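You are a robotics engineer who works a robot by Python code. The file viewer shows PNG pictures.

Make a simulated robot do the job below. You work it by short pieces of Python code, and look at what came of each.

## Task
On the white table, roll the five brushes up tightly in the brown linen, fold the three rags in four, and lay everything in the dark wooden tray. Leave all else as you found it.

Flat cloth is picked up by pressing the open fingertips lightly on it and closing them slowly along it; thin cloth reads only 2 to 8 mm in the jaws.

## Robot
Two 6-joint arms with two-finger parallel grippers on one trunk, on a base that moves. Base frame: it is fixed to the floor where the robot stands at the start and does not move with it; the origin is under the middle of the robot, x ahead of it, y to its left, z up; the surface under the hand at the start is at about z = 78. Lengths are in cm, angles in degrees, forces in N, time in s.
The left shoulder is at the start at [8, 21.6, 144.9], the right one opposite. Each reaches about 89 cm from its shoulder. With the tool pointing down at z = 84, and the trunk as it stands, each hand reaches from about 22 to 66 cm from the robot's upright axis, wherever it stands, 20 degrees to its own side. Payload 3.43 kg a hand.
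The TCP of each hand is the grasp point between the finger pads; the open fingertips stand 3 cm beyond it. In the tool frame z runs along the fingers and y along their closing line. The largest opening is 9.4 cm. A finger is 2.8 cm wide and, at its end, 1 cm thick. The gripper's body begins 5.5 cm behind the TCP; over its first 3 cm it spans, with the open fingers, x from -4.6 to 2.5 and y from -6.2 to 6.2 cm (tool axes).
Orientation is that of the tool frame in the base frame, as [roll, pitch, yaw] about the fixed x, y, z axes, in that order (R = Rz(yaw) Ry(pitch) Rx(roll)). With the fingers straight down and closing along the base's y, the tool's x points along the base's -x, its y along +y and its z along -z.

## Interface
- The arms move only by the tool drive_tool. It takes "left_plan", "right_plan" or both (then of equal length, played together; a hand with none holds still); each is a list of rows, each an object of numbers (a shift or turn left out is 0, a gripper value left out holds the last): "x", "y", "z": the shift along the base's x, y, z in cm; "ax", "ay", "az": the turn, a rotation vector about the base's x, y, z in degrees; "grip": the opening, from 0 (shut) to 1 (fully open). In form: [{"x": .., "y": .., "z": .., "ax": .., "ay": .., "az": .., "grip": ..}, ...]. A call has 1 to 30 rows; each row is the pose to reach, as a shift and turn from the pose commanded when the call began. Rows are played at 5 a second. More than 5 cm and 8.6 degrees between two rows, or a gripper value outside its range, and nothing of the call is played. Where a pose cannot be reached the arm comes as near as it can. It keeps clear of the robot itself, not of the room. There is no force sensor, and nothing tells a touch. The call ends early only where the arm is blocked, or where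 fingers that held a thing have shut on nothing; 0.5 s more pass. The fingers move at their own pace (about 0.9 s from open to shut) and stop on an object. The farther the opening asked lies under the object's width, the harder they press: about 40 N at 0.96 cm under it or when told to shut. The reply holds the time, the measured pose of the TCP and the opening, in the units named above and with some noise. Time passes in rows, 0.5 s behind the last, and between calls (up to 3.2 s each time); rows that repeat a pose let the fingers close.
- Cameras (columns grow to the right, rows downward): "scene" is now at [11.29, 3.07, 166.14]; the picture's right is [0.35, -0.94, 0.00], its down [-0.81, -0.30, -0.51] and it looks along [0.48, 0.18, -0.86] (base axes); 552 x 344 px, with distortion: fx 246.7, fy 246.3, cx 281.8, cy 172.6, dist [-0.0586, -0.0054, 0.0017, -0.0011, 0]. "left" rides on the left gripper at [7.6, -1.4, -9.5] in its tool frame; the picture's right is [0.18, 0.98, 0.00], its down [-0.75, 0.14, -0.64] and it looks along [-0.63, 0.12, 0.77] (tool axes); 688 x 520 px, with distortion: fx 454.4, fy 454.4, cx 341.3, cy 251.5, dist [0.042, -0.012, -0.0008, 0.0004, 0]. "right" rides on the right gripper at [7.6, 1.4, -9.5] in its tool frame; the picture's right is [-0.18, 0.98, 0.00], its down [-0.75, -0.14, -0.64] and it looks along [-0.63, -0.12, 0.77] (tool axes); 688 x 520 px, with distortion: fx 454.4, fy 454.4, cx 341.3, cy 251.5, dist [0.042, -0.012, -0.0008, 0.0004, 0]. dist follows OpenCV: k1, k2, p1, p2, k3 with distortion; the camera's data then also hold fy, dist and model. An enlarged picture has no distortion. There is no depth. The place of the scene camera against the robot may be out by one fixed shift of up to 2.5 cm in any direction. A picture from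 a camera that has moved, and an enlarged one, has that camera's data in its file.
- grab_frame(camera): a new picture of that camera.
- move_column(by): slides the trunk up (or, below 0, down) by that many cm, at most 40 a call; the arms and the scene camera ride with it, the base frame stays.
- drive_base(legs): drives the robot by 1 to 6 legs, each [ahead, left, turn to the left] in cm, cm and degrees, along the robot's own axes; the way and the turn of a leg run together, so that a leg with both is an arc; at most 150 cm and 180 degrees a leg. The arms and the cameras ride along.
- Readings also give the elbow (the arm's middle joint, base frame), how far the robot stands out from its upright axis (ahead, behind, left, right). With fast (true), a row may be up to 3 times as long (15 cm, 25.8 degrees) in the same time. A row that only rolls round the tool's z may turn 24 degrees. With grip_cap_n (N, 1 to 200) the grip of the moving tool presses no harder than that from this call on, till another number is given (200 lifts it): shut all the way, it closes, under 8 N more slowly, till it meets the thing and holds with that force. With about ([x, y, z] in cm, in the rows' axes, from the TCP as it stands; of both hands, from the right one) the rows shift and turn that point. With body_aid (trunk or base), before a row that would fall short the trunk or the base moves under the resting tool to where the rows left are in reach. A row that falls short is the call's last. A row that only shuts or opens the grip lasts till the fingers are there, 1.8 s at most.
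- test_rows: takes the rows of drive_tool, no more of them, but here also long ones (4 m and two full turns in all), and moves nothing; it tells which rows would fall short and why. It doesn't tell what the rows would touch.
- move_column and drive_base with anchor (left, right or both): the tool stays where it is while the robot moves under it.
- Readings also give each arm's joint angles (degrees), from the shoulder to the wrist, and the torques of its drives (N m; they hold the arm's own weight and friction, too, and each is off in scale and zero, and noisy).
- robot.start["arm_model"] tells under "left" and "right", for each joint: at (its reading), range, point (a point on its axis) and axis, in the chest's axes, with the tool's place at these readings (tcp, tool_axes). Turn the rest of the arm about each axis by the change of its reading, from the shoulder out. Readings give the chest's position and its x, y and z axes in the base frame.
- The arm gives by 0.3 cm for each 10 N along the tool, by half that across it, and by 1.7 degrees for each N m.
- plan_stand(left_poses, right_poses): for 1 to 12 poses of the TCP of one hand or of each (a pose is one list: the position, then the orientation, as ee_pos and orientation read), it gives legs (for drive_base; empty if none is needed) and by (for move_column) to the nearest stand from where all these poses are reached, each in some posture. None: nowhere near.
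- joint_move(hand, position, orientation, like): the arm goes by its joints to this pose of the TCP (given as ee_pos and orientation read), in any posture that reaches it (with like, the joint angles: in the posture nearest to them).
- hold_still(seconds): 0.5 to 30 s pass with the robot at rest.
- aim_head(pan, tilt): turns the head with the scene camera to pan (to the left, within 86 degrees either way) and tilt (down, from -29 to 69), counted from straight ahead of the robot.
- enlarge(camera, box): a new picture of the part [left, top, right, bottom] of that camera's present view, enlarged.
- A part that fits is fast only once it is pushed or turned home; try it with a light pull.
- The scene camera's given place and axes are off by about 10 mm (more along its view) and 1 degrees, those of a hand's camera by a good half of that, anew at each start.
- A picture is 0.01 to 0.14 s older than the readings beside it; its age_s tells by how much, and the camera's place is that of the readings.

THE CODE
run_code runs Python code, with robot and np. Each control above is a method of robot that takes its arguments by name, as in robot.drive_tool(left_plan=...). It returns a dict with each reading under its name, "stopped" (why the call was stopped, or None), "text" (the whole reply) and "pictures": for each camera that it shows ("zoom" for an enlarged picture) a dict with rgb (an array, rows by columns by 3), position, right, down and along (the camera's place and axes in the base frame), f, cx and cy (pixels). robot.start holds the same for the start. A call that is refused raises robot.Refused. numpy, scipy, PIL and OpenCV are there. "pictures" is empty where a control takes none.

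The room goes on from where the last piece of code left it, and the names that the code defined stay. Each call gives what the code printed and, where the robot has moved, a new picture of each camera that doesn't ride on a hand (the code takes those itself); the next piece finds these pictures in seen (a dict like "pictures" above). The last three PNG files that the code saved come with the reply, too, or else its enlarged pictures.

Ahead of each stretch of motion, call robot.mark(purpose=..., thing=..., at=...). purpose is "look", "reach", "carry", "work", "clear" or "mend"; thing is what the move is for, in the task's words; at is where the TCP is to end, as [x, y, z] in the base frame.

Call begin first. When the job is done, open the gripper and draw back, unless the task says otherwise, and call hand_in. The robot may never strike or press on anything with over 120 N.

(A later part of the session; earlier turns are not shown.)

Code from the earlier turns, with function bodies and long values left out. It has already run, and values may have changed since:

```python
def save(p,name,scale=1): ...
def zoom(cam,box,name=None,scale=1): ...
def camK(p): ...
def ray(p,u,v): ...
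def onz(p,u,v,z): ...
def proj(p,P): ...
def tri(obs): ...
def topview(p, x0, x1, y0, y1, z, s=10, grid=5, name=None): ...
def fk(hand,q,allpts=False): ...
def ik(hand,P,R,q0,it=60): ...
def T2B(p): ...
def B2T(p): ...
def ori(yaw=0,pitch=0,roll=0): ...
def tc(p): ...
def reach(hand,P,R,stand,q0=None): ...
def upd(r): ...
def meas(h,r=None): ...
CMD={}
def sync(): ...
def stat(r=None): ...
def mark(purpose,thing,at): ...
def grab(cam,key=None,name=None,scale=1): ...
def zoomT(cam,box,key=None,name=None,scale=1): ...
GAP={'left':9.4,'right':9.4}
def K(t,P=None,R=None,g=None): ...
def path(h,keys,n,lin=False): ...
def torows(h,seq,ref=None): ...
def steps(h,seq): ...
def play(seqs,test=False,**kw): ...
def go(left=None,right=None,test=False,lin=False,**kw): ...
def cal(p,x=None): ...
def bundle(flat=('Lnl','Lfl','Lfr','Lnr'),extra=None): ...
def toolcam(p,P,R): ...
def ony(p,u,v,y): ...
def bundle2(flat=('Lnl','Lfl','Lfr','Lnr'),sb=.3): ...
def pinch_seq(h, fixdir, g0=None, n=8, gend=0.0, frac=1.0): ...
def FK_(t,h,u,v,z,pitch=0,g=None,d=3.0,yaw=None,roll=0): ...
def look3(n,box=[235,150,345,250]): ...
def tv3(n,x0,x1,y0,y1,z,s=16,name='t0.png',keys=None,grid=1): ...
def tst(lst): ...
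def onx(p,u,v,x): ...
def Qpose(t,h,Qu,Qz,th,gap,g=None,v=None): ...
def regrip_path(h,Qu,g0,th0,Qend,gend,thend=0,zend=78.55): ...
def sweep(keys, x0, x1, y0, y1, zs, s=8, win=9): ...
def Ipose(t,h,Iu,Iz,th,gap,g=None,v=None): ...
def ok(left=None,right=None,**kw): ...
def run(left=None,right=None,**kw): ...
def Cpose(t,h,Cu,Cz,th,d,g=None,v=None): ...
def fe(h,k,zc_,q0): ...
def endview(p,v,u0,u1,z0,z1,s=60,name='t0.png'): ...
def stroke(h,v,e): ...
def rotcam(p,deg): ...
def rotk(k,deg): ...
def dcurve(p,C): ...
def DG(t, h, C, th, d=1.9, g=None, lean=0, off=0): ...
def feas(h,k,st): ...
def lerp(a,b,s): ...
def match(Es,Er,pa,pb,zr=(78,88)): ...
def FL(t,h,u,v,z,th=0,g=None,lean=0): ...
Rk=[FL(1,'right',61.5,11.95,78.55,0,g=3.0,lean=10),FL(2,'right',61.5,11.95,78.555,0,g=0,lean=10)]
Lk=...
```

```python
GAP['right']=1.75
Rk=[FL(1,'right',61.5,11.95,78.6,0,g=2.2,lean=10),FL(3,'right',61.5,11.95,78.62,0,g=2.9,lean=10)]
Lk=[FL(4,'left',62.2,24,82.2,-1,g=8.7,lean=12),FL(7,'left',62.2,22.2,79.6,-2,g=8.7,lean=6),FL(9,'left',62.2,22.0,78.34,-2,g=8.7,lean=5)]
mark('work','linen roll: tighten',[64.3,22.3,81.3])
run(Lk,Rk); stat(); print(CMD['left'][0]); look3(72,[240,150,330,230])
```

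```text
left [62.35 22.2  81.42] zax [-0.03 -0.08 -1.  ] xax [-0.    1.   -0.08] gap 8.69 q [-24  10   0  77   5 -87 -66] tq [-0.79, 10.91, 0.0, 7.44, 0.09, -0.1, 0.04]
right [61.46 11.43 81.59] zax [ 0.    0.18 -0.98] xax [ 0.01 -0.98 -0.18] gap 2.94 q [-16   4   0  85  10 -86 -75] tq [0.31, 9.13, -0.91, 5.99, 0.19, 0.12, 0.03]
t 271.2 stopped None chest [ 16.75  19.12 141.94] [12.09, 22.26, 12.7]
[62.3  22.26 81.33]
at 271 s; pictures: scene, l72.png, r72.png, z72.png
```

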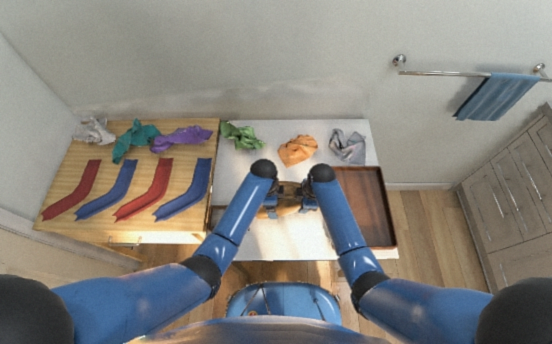

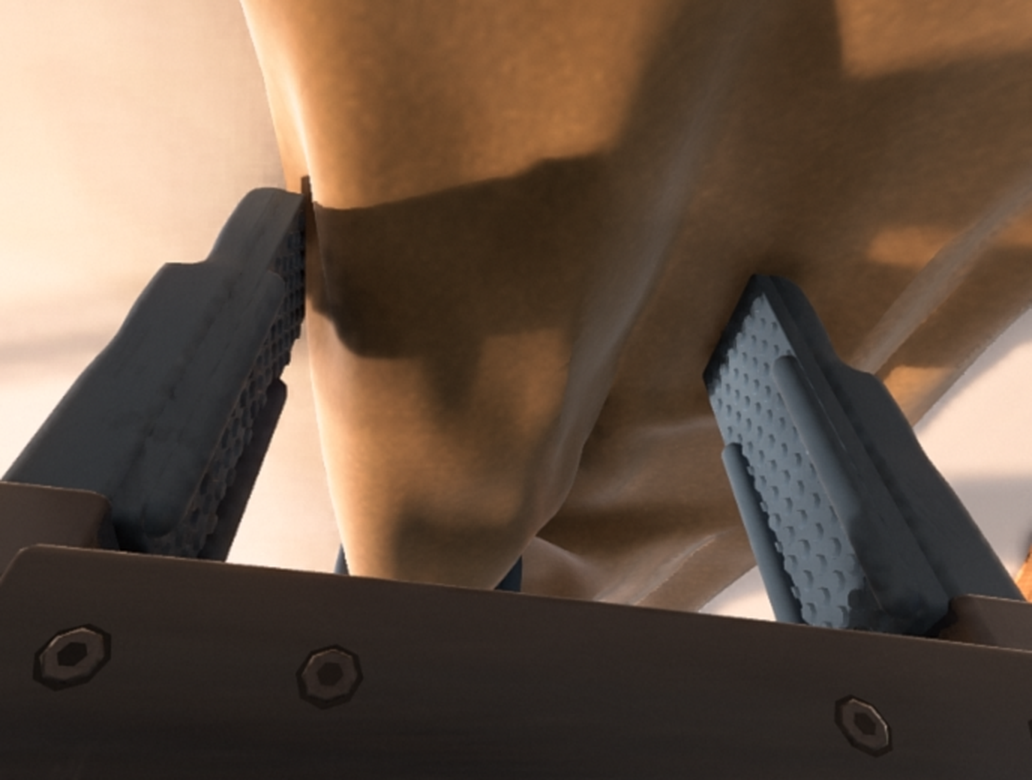

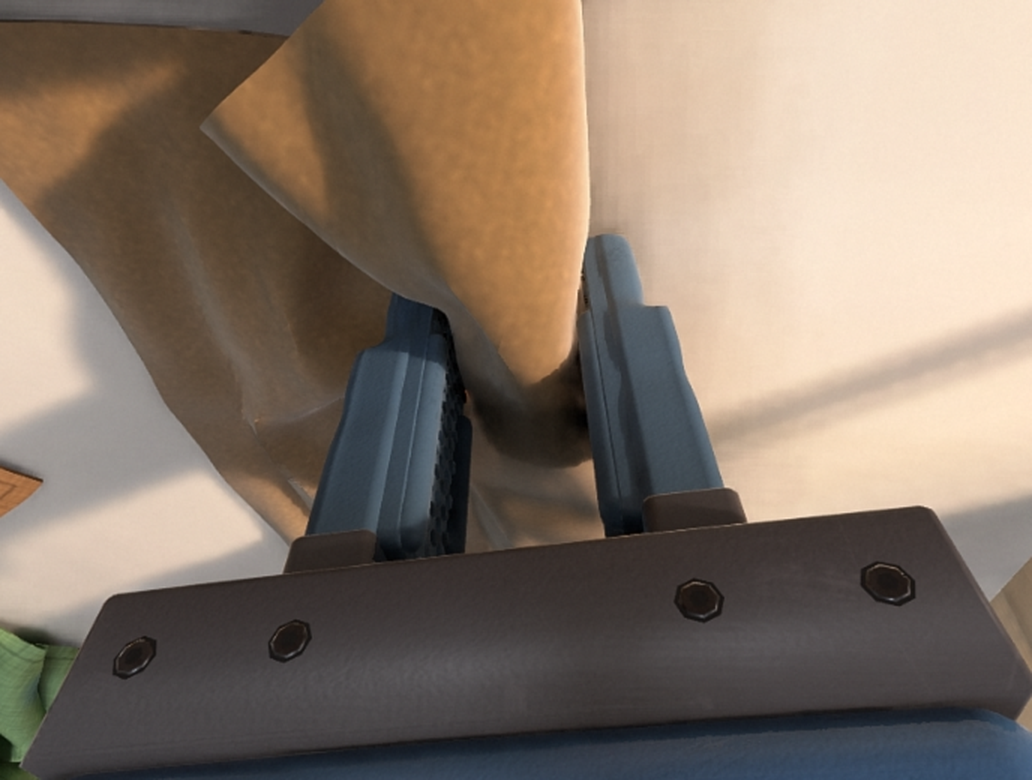

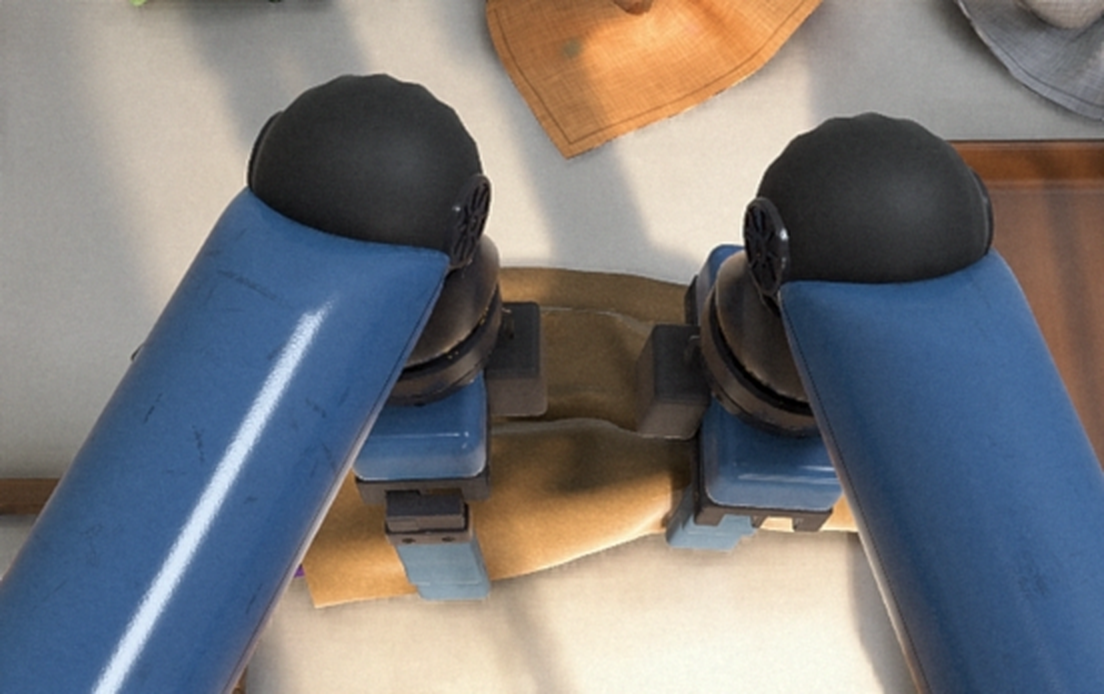

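```python
Lk=[FL(2,'left',61.85,22.0,78.33,-1.5,g=9.4,lean=5),FL(9,'left',64.45,22.0,78.29,-1.0,g=9.4,lean=5)]
run(Lk,None,lin=True); stat(); print(CMD['left'][0]); look3(73,[240,150,330,230])
```

```text
left [64.49 22.22 81.36] zax [-0.02 -0.09 -1.  ] xax [-0.    1.   -0.09] gap 9.4 q [-23  13   0  73   5 -85 -68] tq [-0.17, 12.22, 0.09, 7.65, 0.08, 0.27, -0.01]
right [61.49 11.42 81.57] zax [ 0.    0.18 -0.98] xax [ 0.   -0.98 -0.18] gap 2.94 q [-16   4   0  85  10 -86 -75] tq [0.44, 8.92, -0.75, 6.07, 0.2, 0.02, 0.02]
t 273.4 stopped None chest [ 16.8   19.1  141.93] [12.09, 22.26, 12.7]
[64.5  22.26 81.28]
at 273 s; pictures: scene, l73.png, r73.png, z73.png
```

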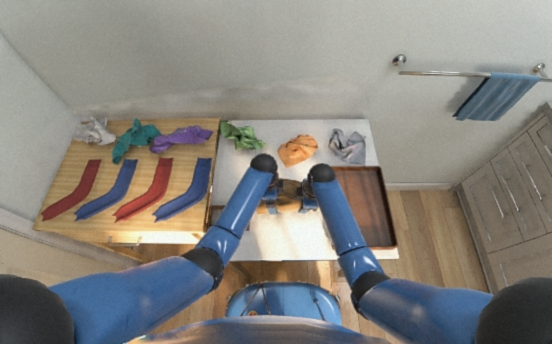

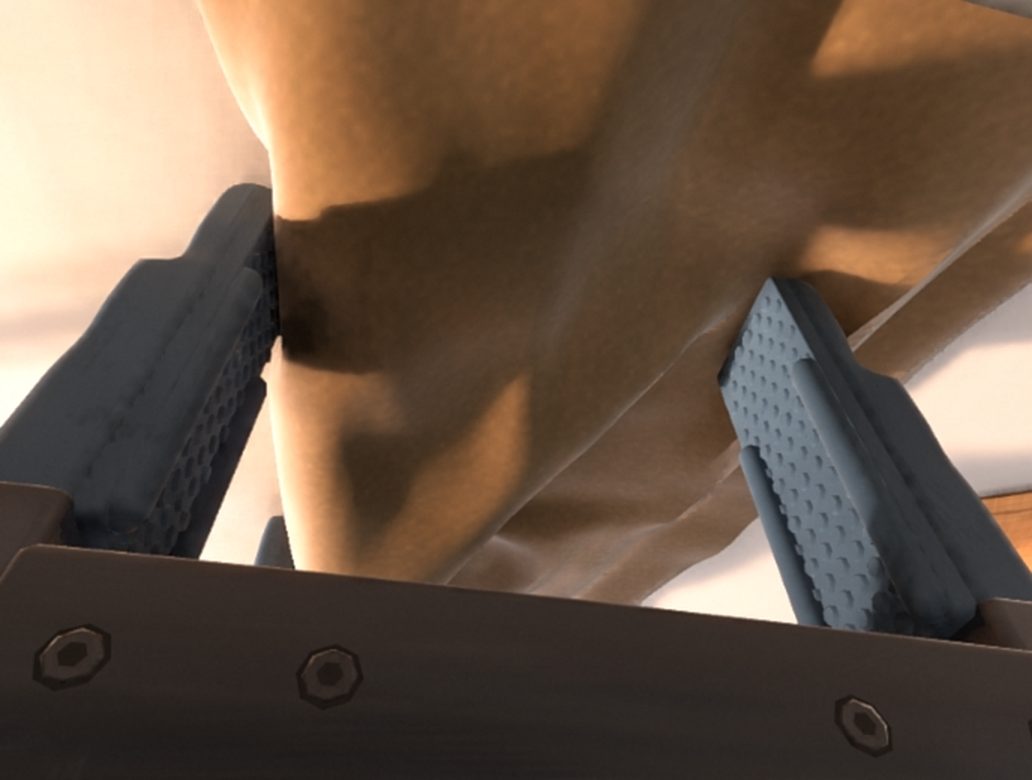

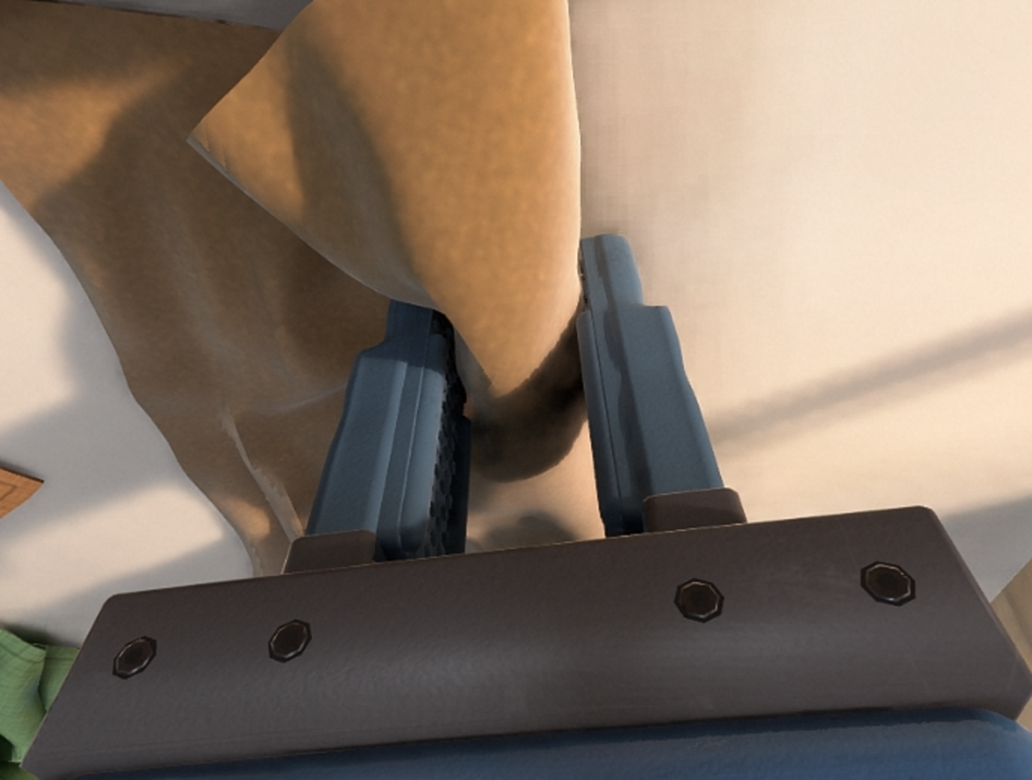

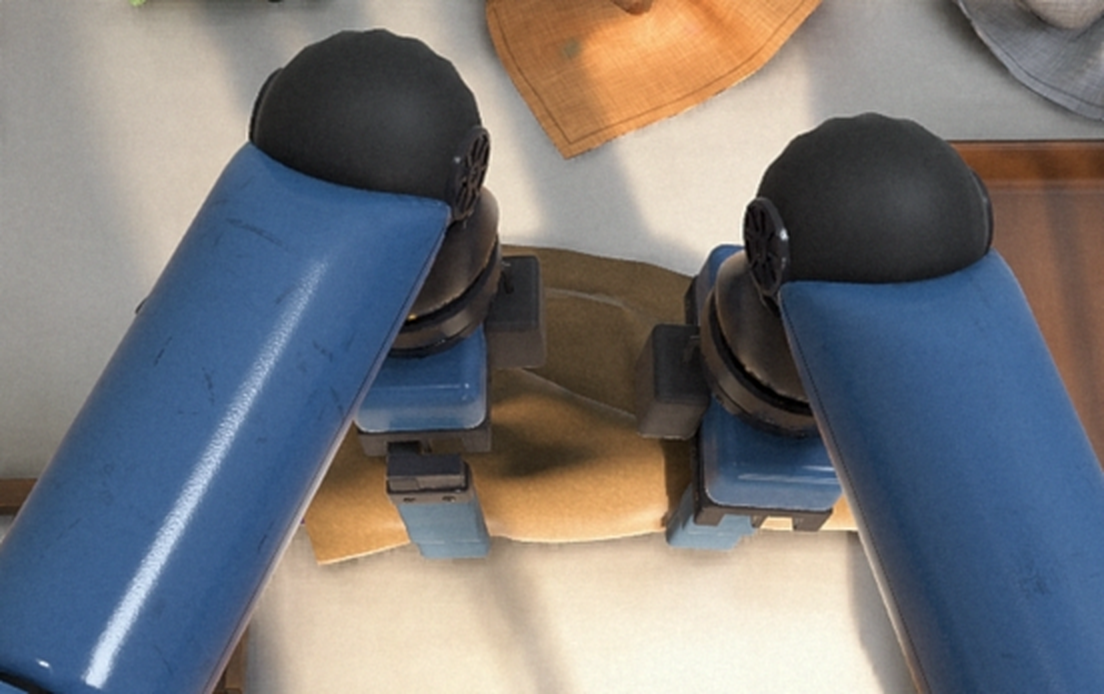

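```python
Lk=[FL(1,'left',64.3,22.0,78.55,0,g=9.0,lean=6),FL(9,'left',61.45,22.0,78.7,0,g=3.2,lean=14),FL(11,'left',61.45,22.2,78.85,0,g=3.2,lean=20),FL(16,'left',61.45,22.2,78.86,0,g=3.2,lean=21)]
Rk=[FL(9,'right',61.5,11.95,78.62,0,g=2.9,lean=10),FL(11,'right',61.5,12.3,78.7,0,g=3.5,lean=13),FL(16,'right',61.5,15.6,78.78,0,g=3.5,lean=18)]
print(ok(Lk,Rk,lin=True))
run(Lk,Rk,lin=True); stat(); look3(74,[240,150,330,230])
```

```text
True
left [61.44 23.3  81.68] zax [ 0.   -0.36 -0.93] xax [-0.    0.93 -0.36] gap 3.29 q [-15   4   0  83  20 -82 -77] tq [-0.38, 8.91, -0.13, 8.42, 0.4, -0.01, 0.04]
right [61.48 14.67 81.66] zax [-0.    0.31 -0.95] xax [ 0.   -0.95 -0.31] gap 3.48 q [-16   5   0  83  17 -83 -75] tq [0.59, 9.05, -0.77, 6.43, 0.34, 0.11, 0.02]
t 277.8 stopped None chest [ 16.78  19.11 141.94] [12.09, 22.26, 12.7]
at 278 s; pictures: scene, l74.png, r74.png, z74.png
```

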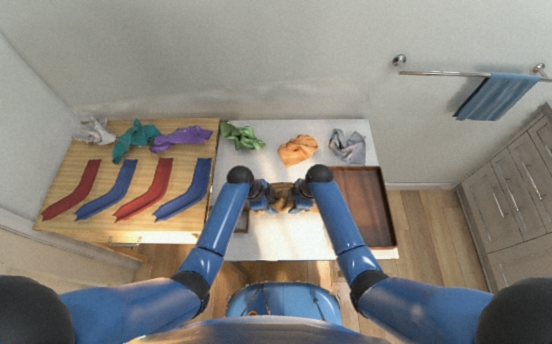

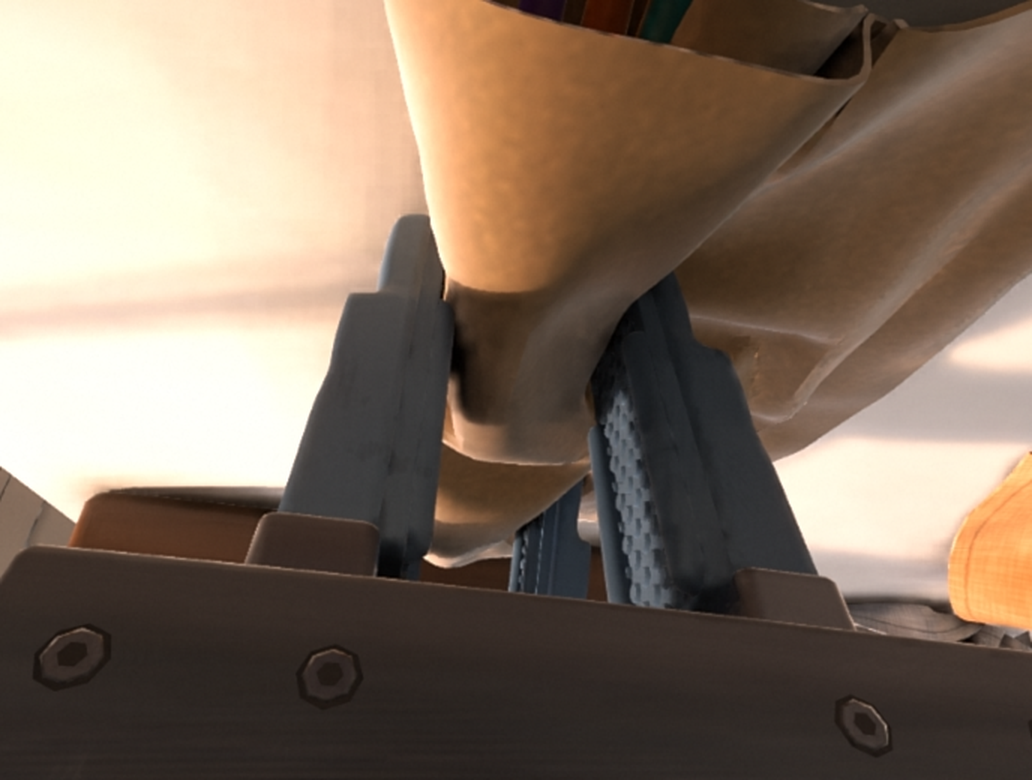

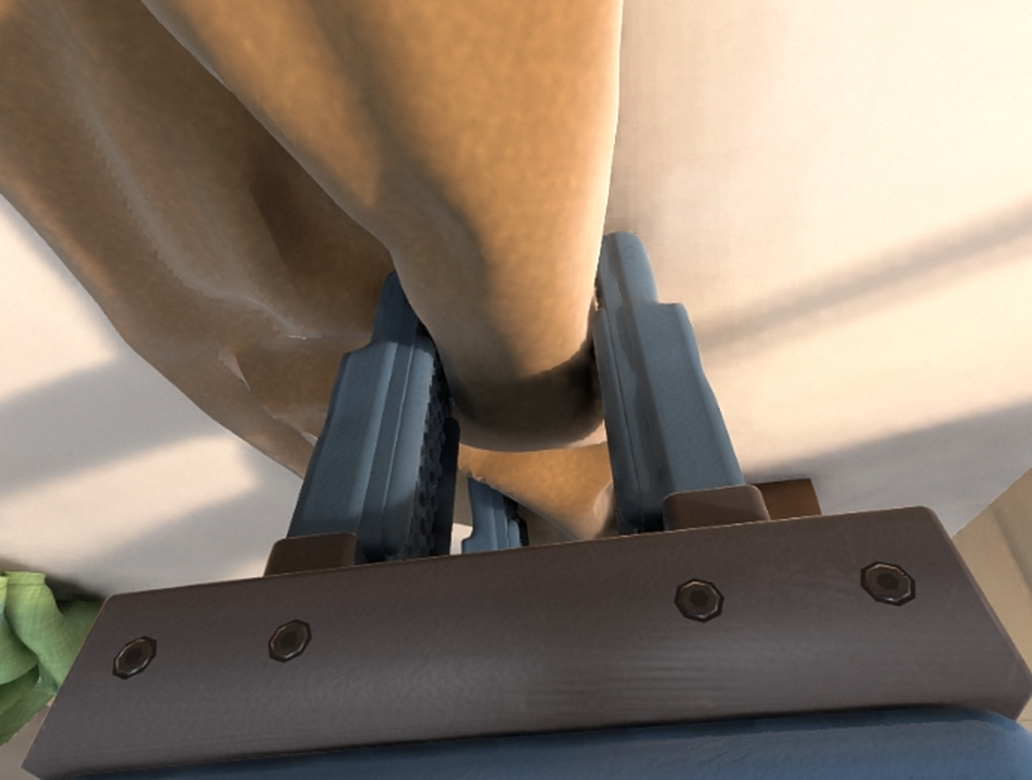

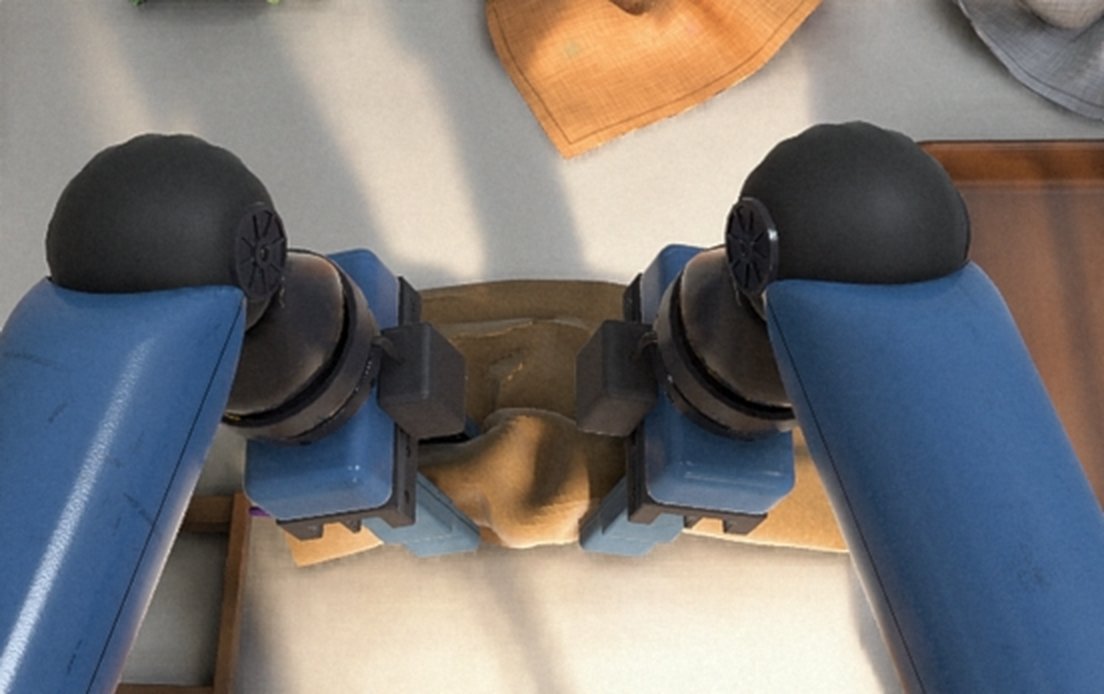

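```python
zoomT('left',[300,0,660,160],'le74','t0.png',1.5)
zoomT('scene',[245,190,290,225],'se74','t1.png',1.6)
```

```text
at 278 s; pictures: t0.png, t1.png
```

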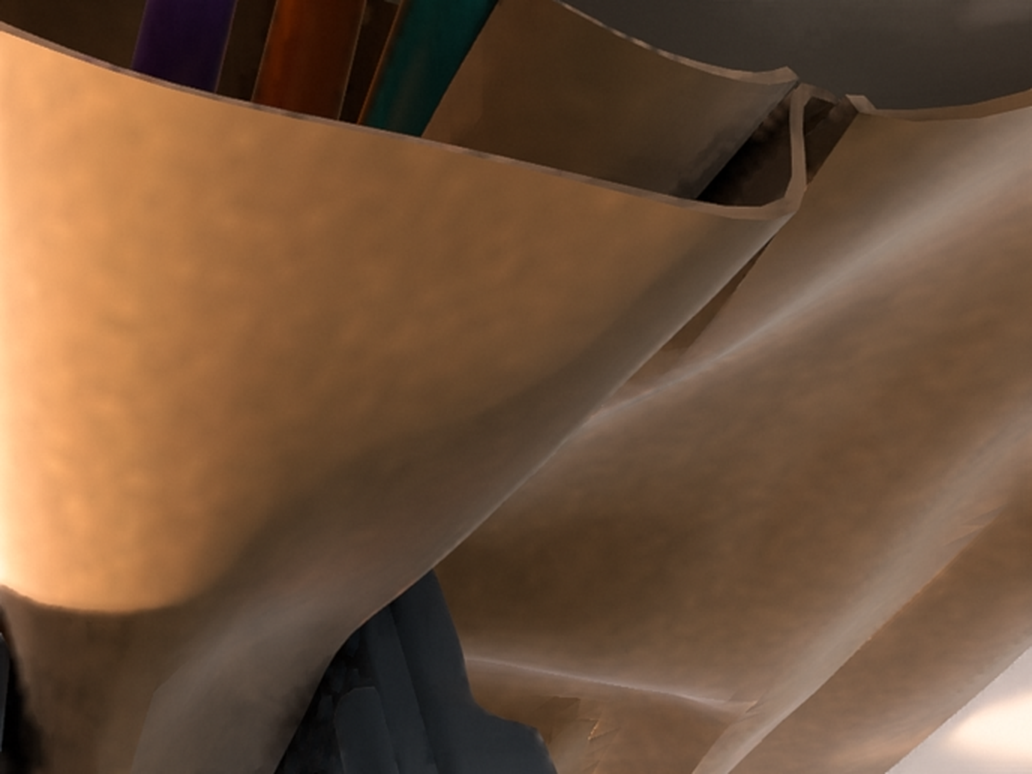

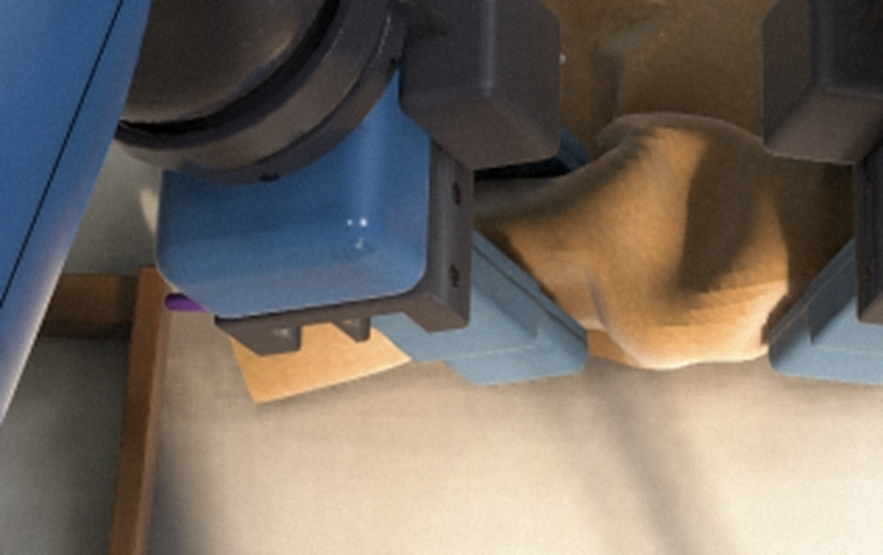

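```python
Lk=[FL(4,'left',61.45,22.2,78.86,0,g=3.2,lean=19),FL(11,'left',66.6,22.0,78.8,0,g=3.3,lean=16),FL(13,'left',66.6,22.2,79.6,0,g=6.5,lean=14),FL(17,'left',68.5,23.5,84,0,g=6.0,lean=8)]
Rk=[FL(4,'right',61.5,12.4,78.7,0,g=3.5,lean=14),FL(11,'right',66.6,12.2,78.7,0,g=3.5,lean=12),FL(13,'right',66.6,12.0,79.6,0,g=6.5,lean=11),FL(17,'right',68.5,9.5,84,0,g=6.0,lean=8)]
mark('mend','linen roll: redo the first turn',[66.6,17,81.7])
run(Lk,Rk); stat(); look3(75,[240,145,330,225])
```

```text
left [68.51 23.92 87.  ] zax [ 0.   -0.14 -0.99] xax [-0.    0.99 -0.14] gap 6.08 q [-18  17   0  78   8 -92 -72] tq [-0.88, 12.49, 0.19, 8.76, 0.2, 0.0, 0.09]
right [68.45  9.11 86.98] zax [ 0.    0.14 -0.99] xax [ 0.   -0.99 -0.14] gap 6.05 q [-11  14   0  82   8 -94 -78] tq [0.58, 12.7, -0.9, 6.07, 0.11, 0.08, -0.01]
t 281.8 stopped None chest [ 16.82  19.11 141.93] [12.09, 22.26, 12.7]
at 282 s; pictures: scene, l75.png, r75.png, z75.png
```

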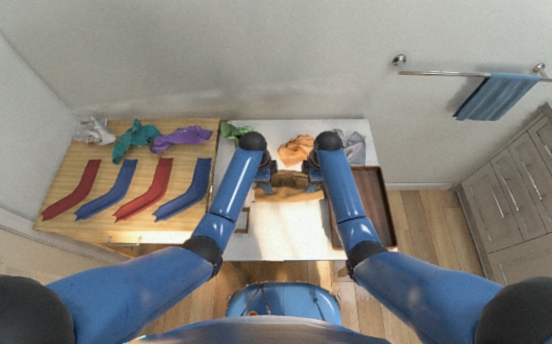

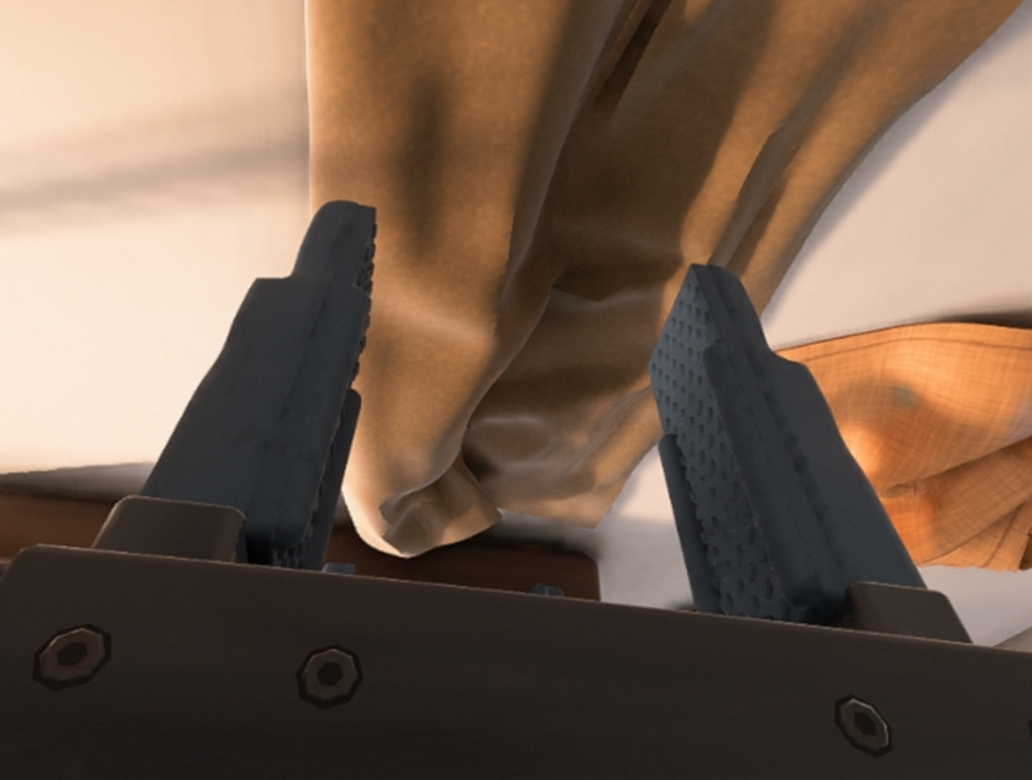

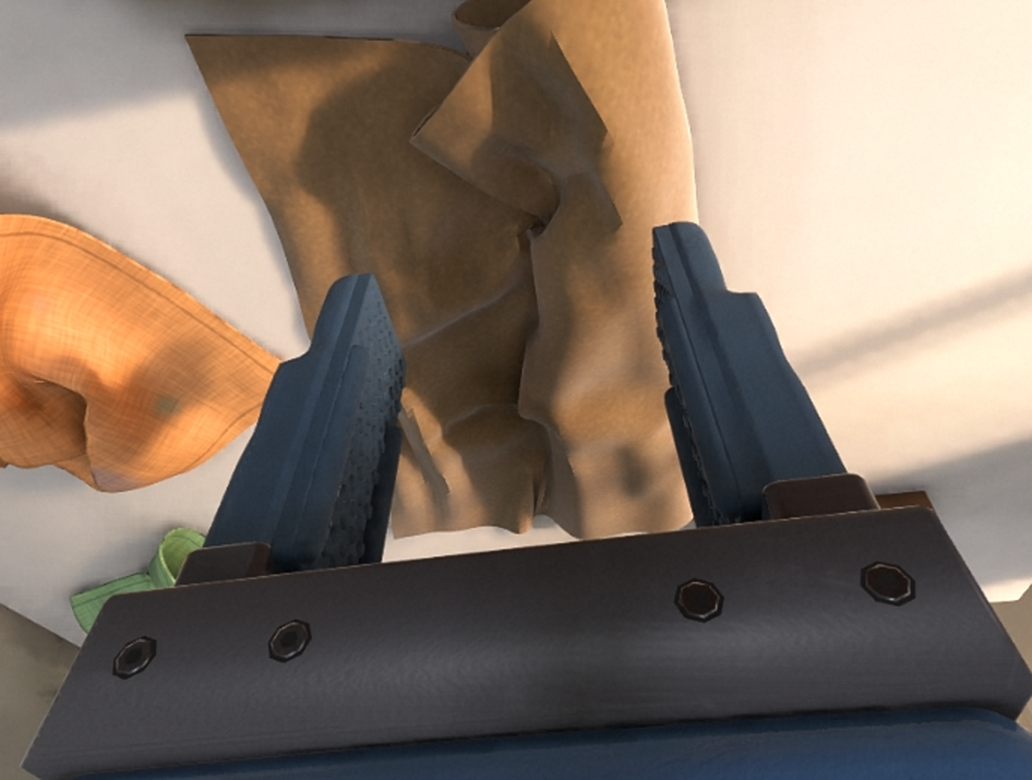

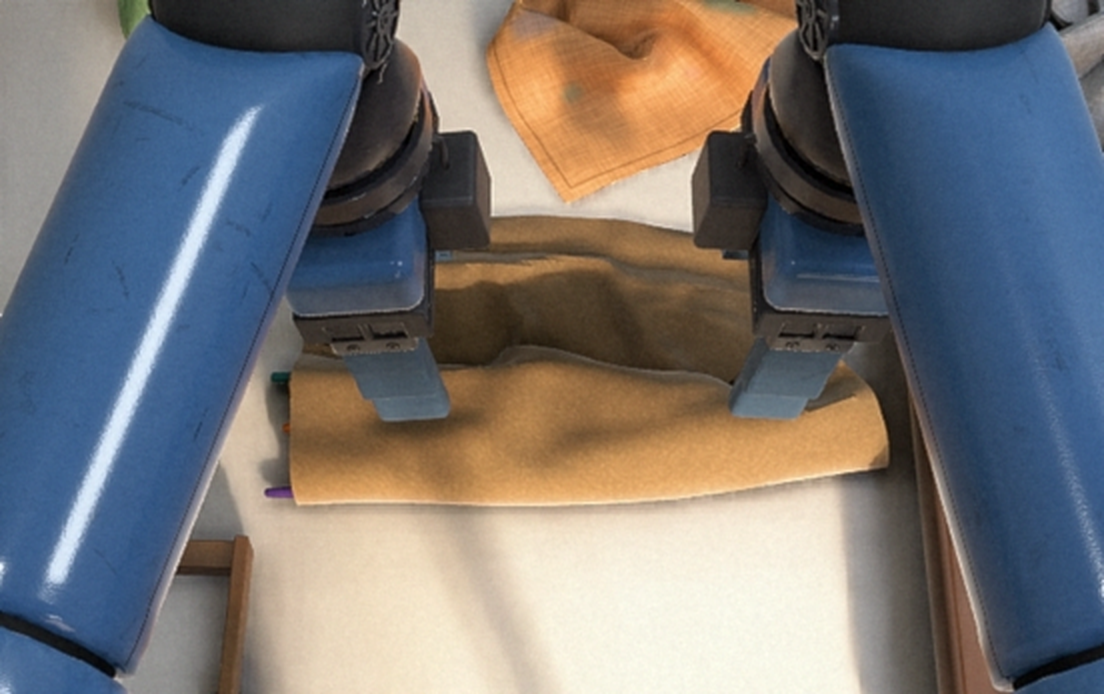

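```python
zoomT('right',[250,0,470,190],'re75','t1.png',1.5)
tv3(75,60,79,1,33,78.3,s=23,keys=['z75','l75','r75'])
```

```text
at 282 s; pictures: t1.png, t0.png
```

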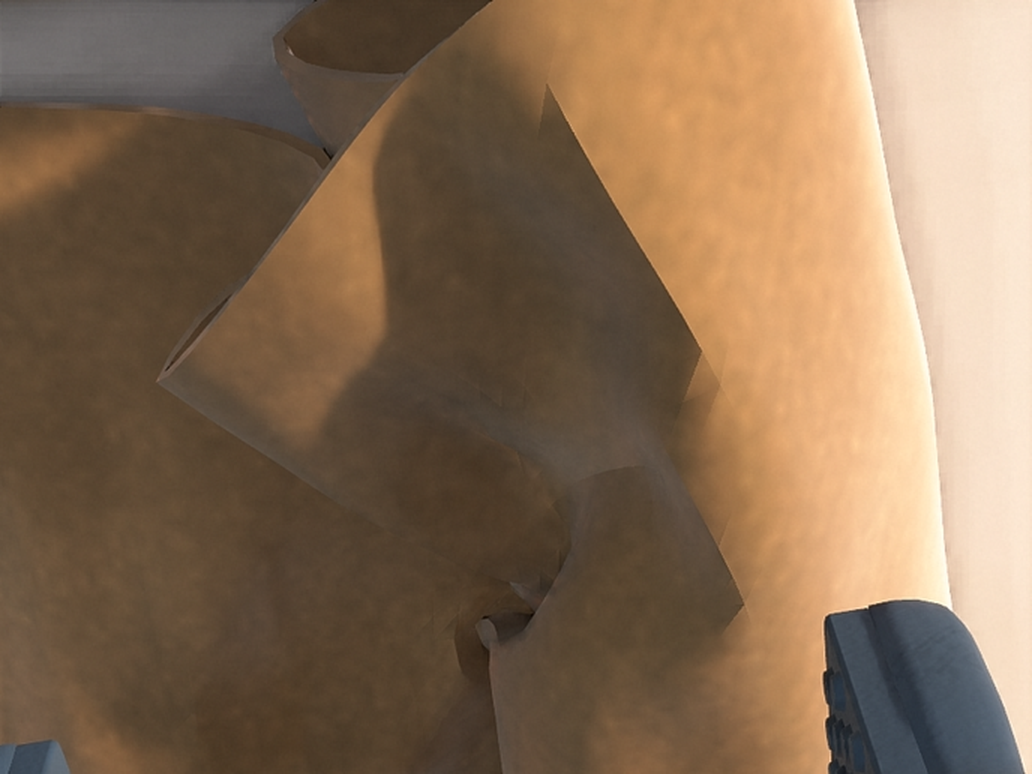

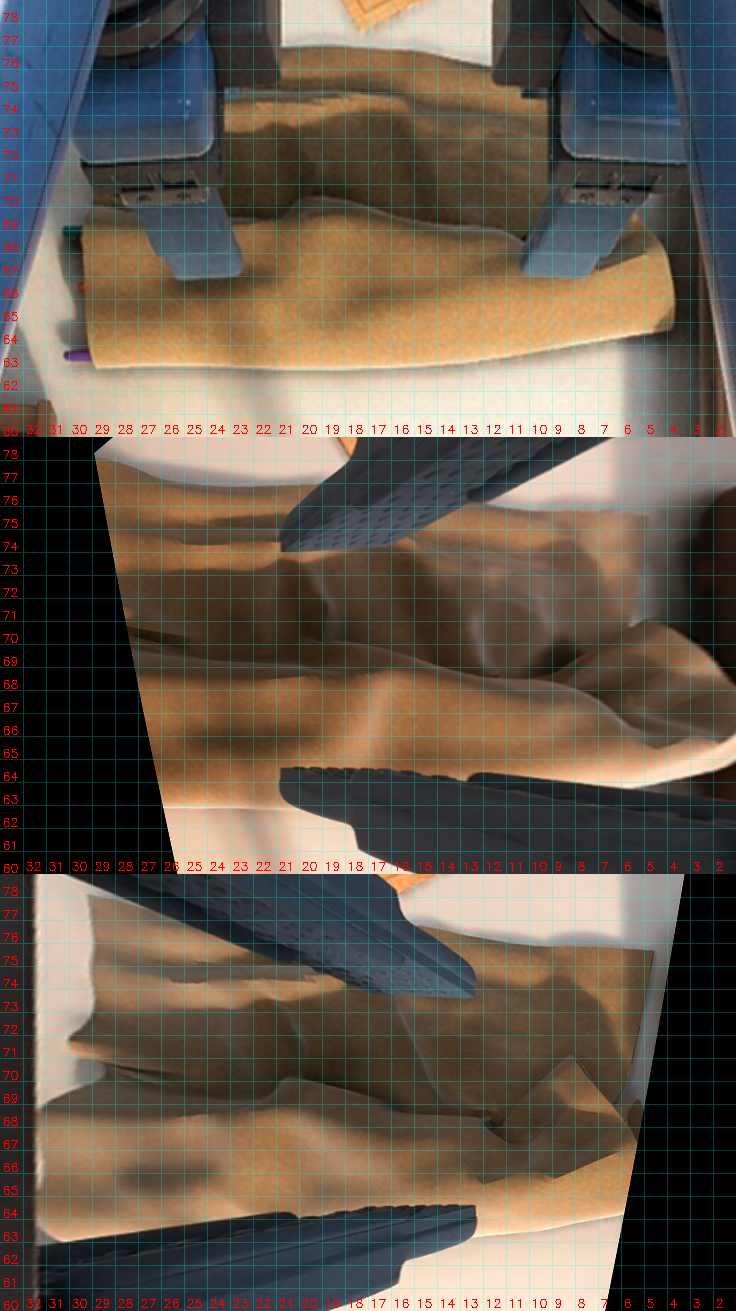

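```python
Lk=[FL(4,'left',73.8,24.0,81.5,0,g=3.4,lean=2),FL(7,'left',74.7,24.0,78.02,0,g=3.4)]
Rk=[FL(4,'right',72.9,9.5,81.5,0,g=3.4,lean=2),FL(7,'right',73.65,9.5,78.02,0,g=3.4)]
mark('reach','linen: free edge',[74.2,16.7,81])
run(Lk,Rk); stat()
try: play({h:pinch_seq(h,[-1,0,0]) for h in ['left','right']},grip_cap_n=200)
except Exception as e: print(e)
stat(); look3(76,[240,145,330,225])
```

```text
left [74.68 23.96 81.18] zax [-0.  0. -1.] xax [0. 1. 0.] gap 3.38 q [-19  34   0  41   0 -74 -72] tq [-0.92, 14.53, 0.13, 6.55, -0.02, -0.1, 0.06]
right [73.6   9.48 81.13] zax [ 0.  0. -1.] xax [ 0. -1. -0.] gap 3.67 q [-14  27   0  52   0 -79 -77] tq [0.09, 13.91, -0.8, 5.02, -0.05, 0.02, 0.06]
t 283.8 stopped None chest [ 16.69  19.11 141.94] [12.09, 22.26, 12.7]
left [73.21 23.94 81.18] zax [ 0. -0. -1.] xax [0. 1. 0.] gap 0.24 q [-19  30   0  48   0 -77 -71] tq [-0.7, 13.92, 0.06, 5.97, -0.02, -0.24, -0.02]
right [72.11  9.49 81.14] zax [ 0.01  0.   -1.  ] xax [ 0.01 -1.   -0.  ] gap 0.27 q [-14  24   0  57   0 -81 -76] tq [0.34, 12.34, -0.82, 4.7, -0.03, -0.26, 0.06]
t 286.1 stopped None chest [ 16.74  19.11 141.93] [12.09, 22.26, 12.7]
at 286 s; pictures: scene, l76.png, r76.png, z76.png
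```

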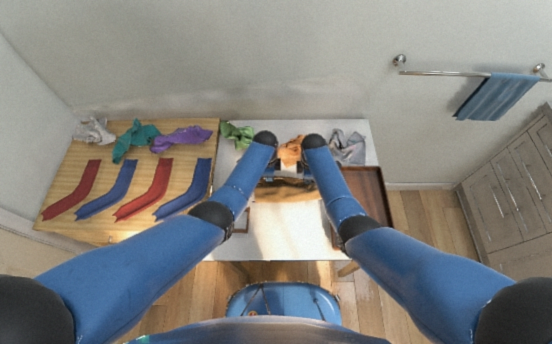

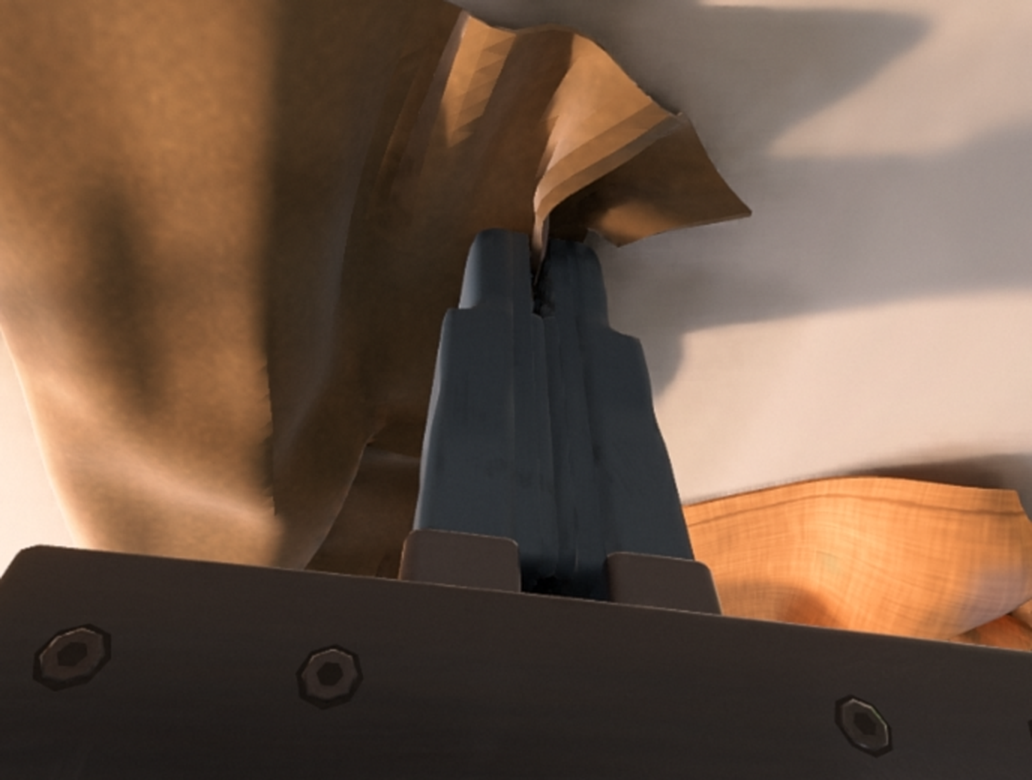

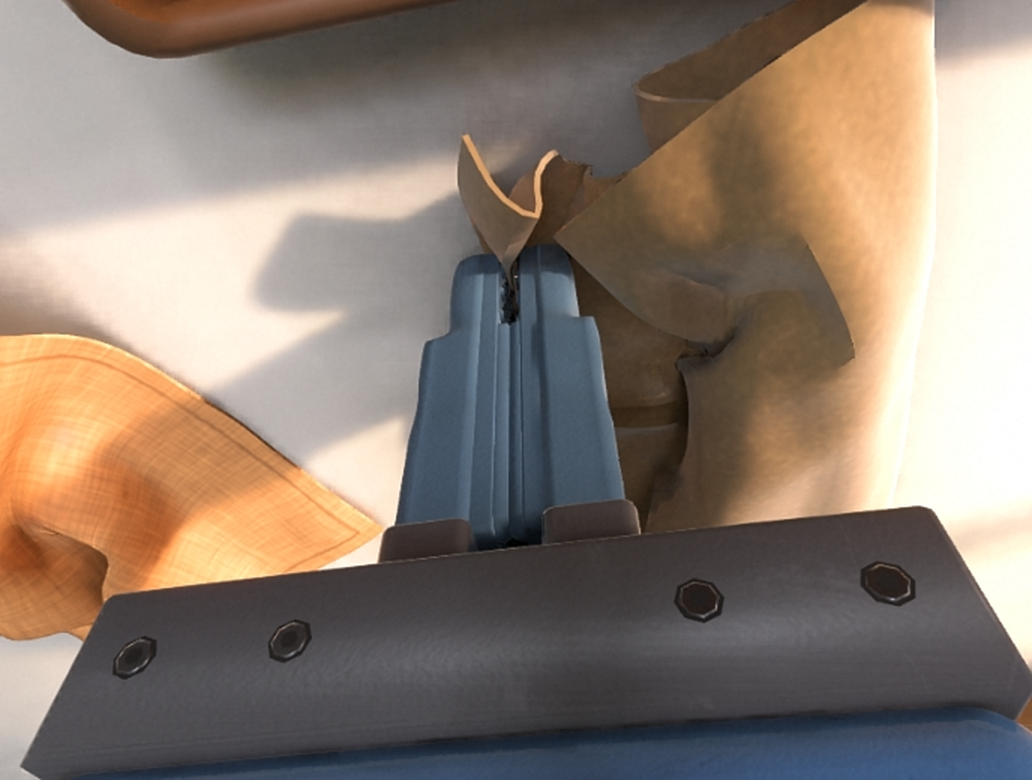

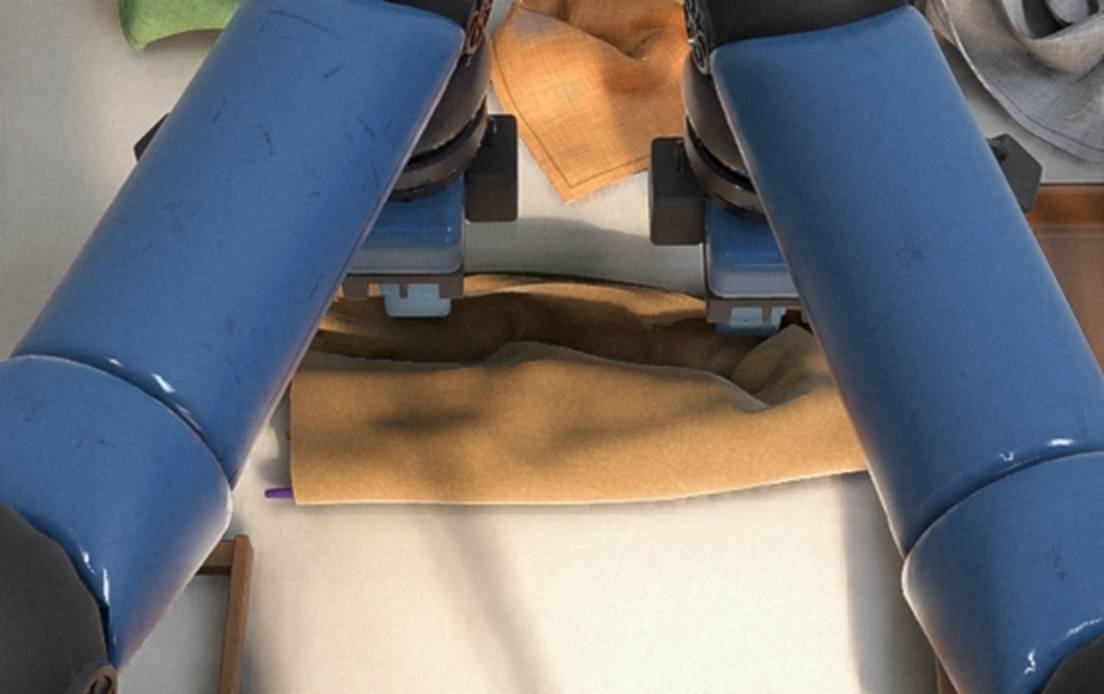

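```python
GAP['left']=0;GAP['right']=0
pts=[(3,71.8,82.5),(7,66.5,87.2),(11,59.5,87.0),(15,54.0,83.0),(18,52.0,80.0)]
Lk=[FL(t,'left',u,23.8,z,0,g=0) for t,u,z in pts]
Rk=[FL(t,'right',u-0.3*(t<5),9.4,z,0,g=0) for t,u,z in pts]
mark('mend','linen: fold the outer layer back',[52,16.7,83])
run(Lk,Rk); stat(); look3(77,[240,150,330,230])
```

```text
left [51.99 23.76 82.99] zax [-0.  0. -1.] xax [0. 1. 0.] gap 0.24 q [-32  -6   0  99   0 -93 -58] tq [-0.79, 6.27, 0.32, 8.8, 0.05, 0.14, 0.05]
right [51.94  9.35 82.98] zax [ 0.  0. -1.] xax [ 0.01 -1.   -0.  ] gap 0.27 q [-23 -10   0 102   0 -93 -67] tq [0.07, 4.42, -0.95, 5.96, 0.01, 0.01, 0.05]
t 290.2 stopped None chest [ 16.8   19.11 141.93] [12.09, 22.26, 12.7]
at 290 s; pictures: scene, l77.png, r77.png, z77.png
```

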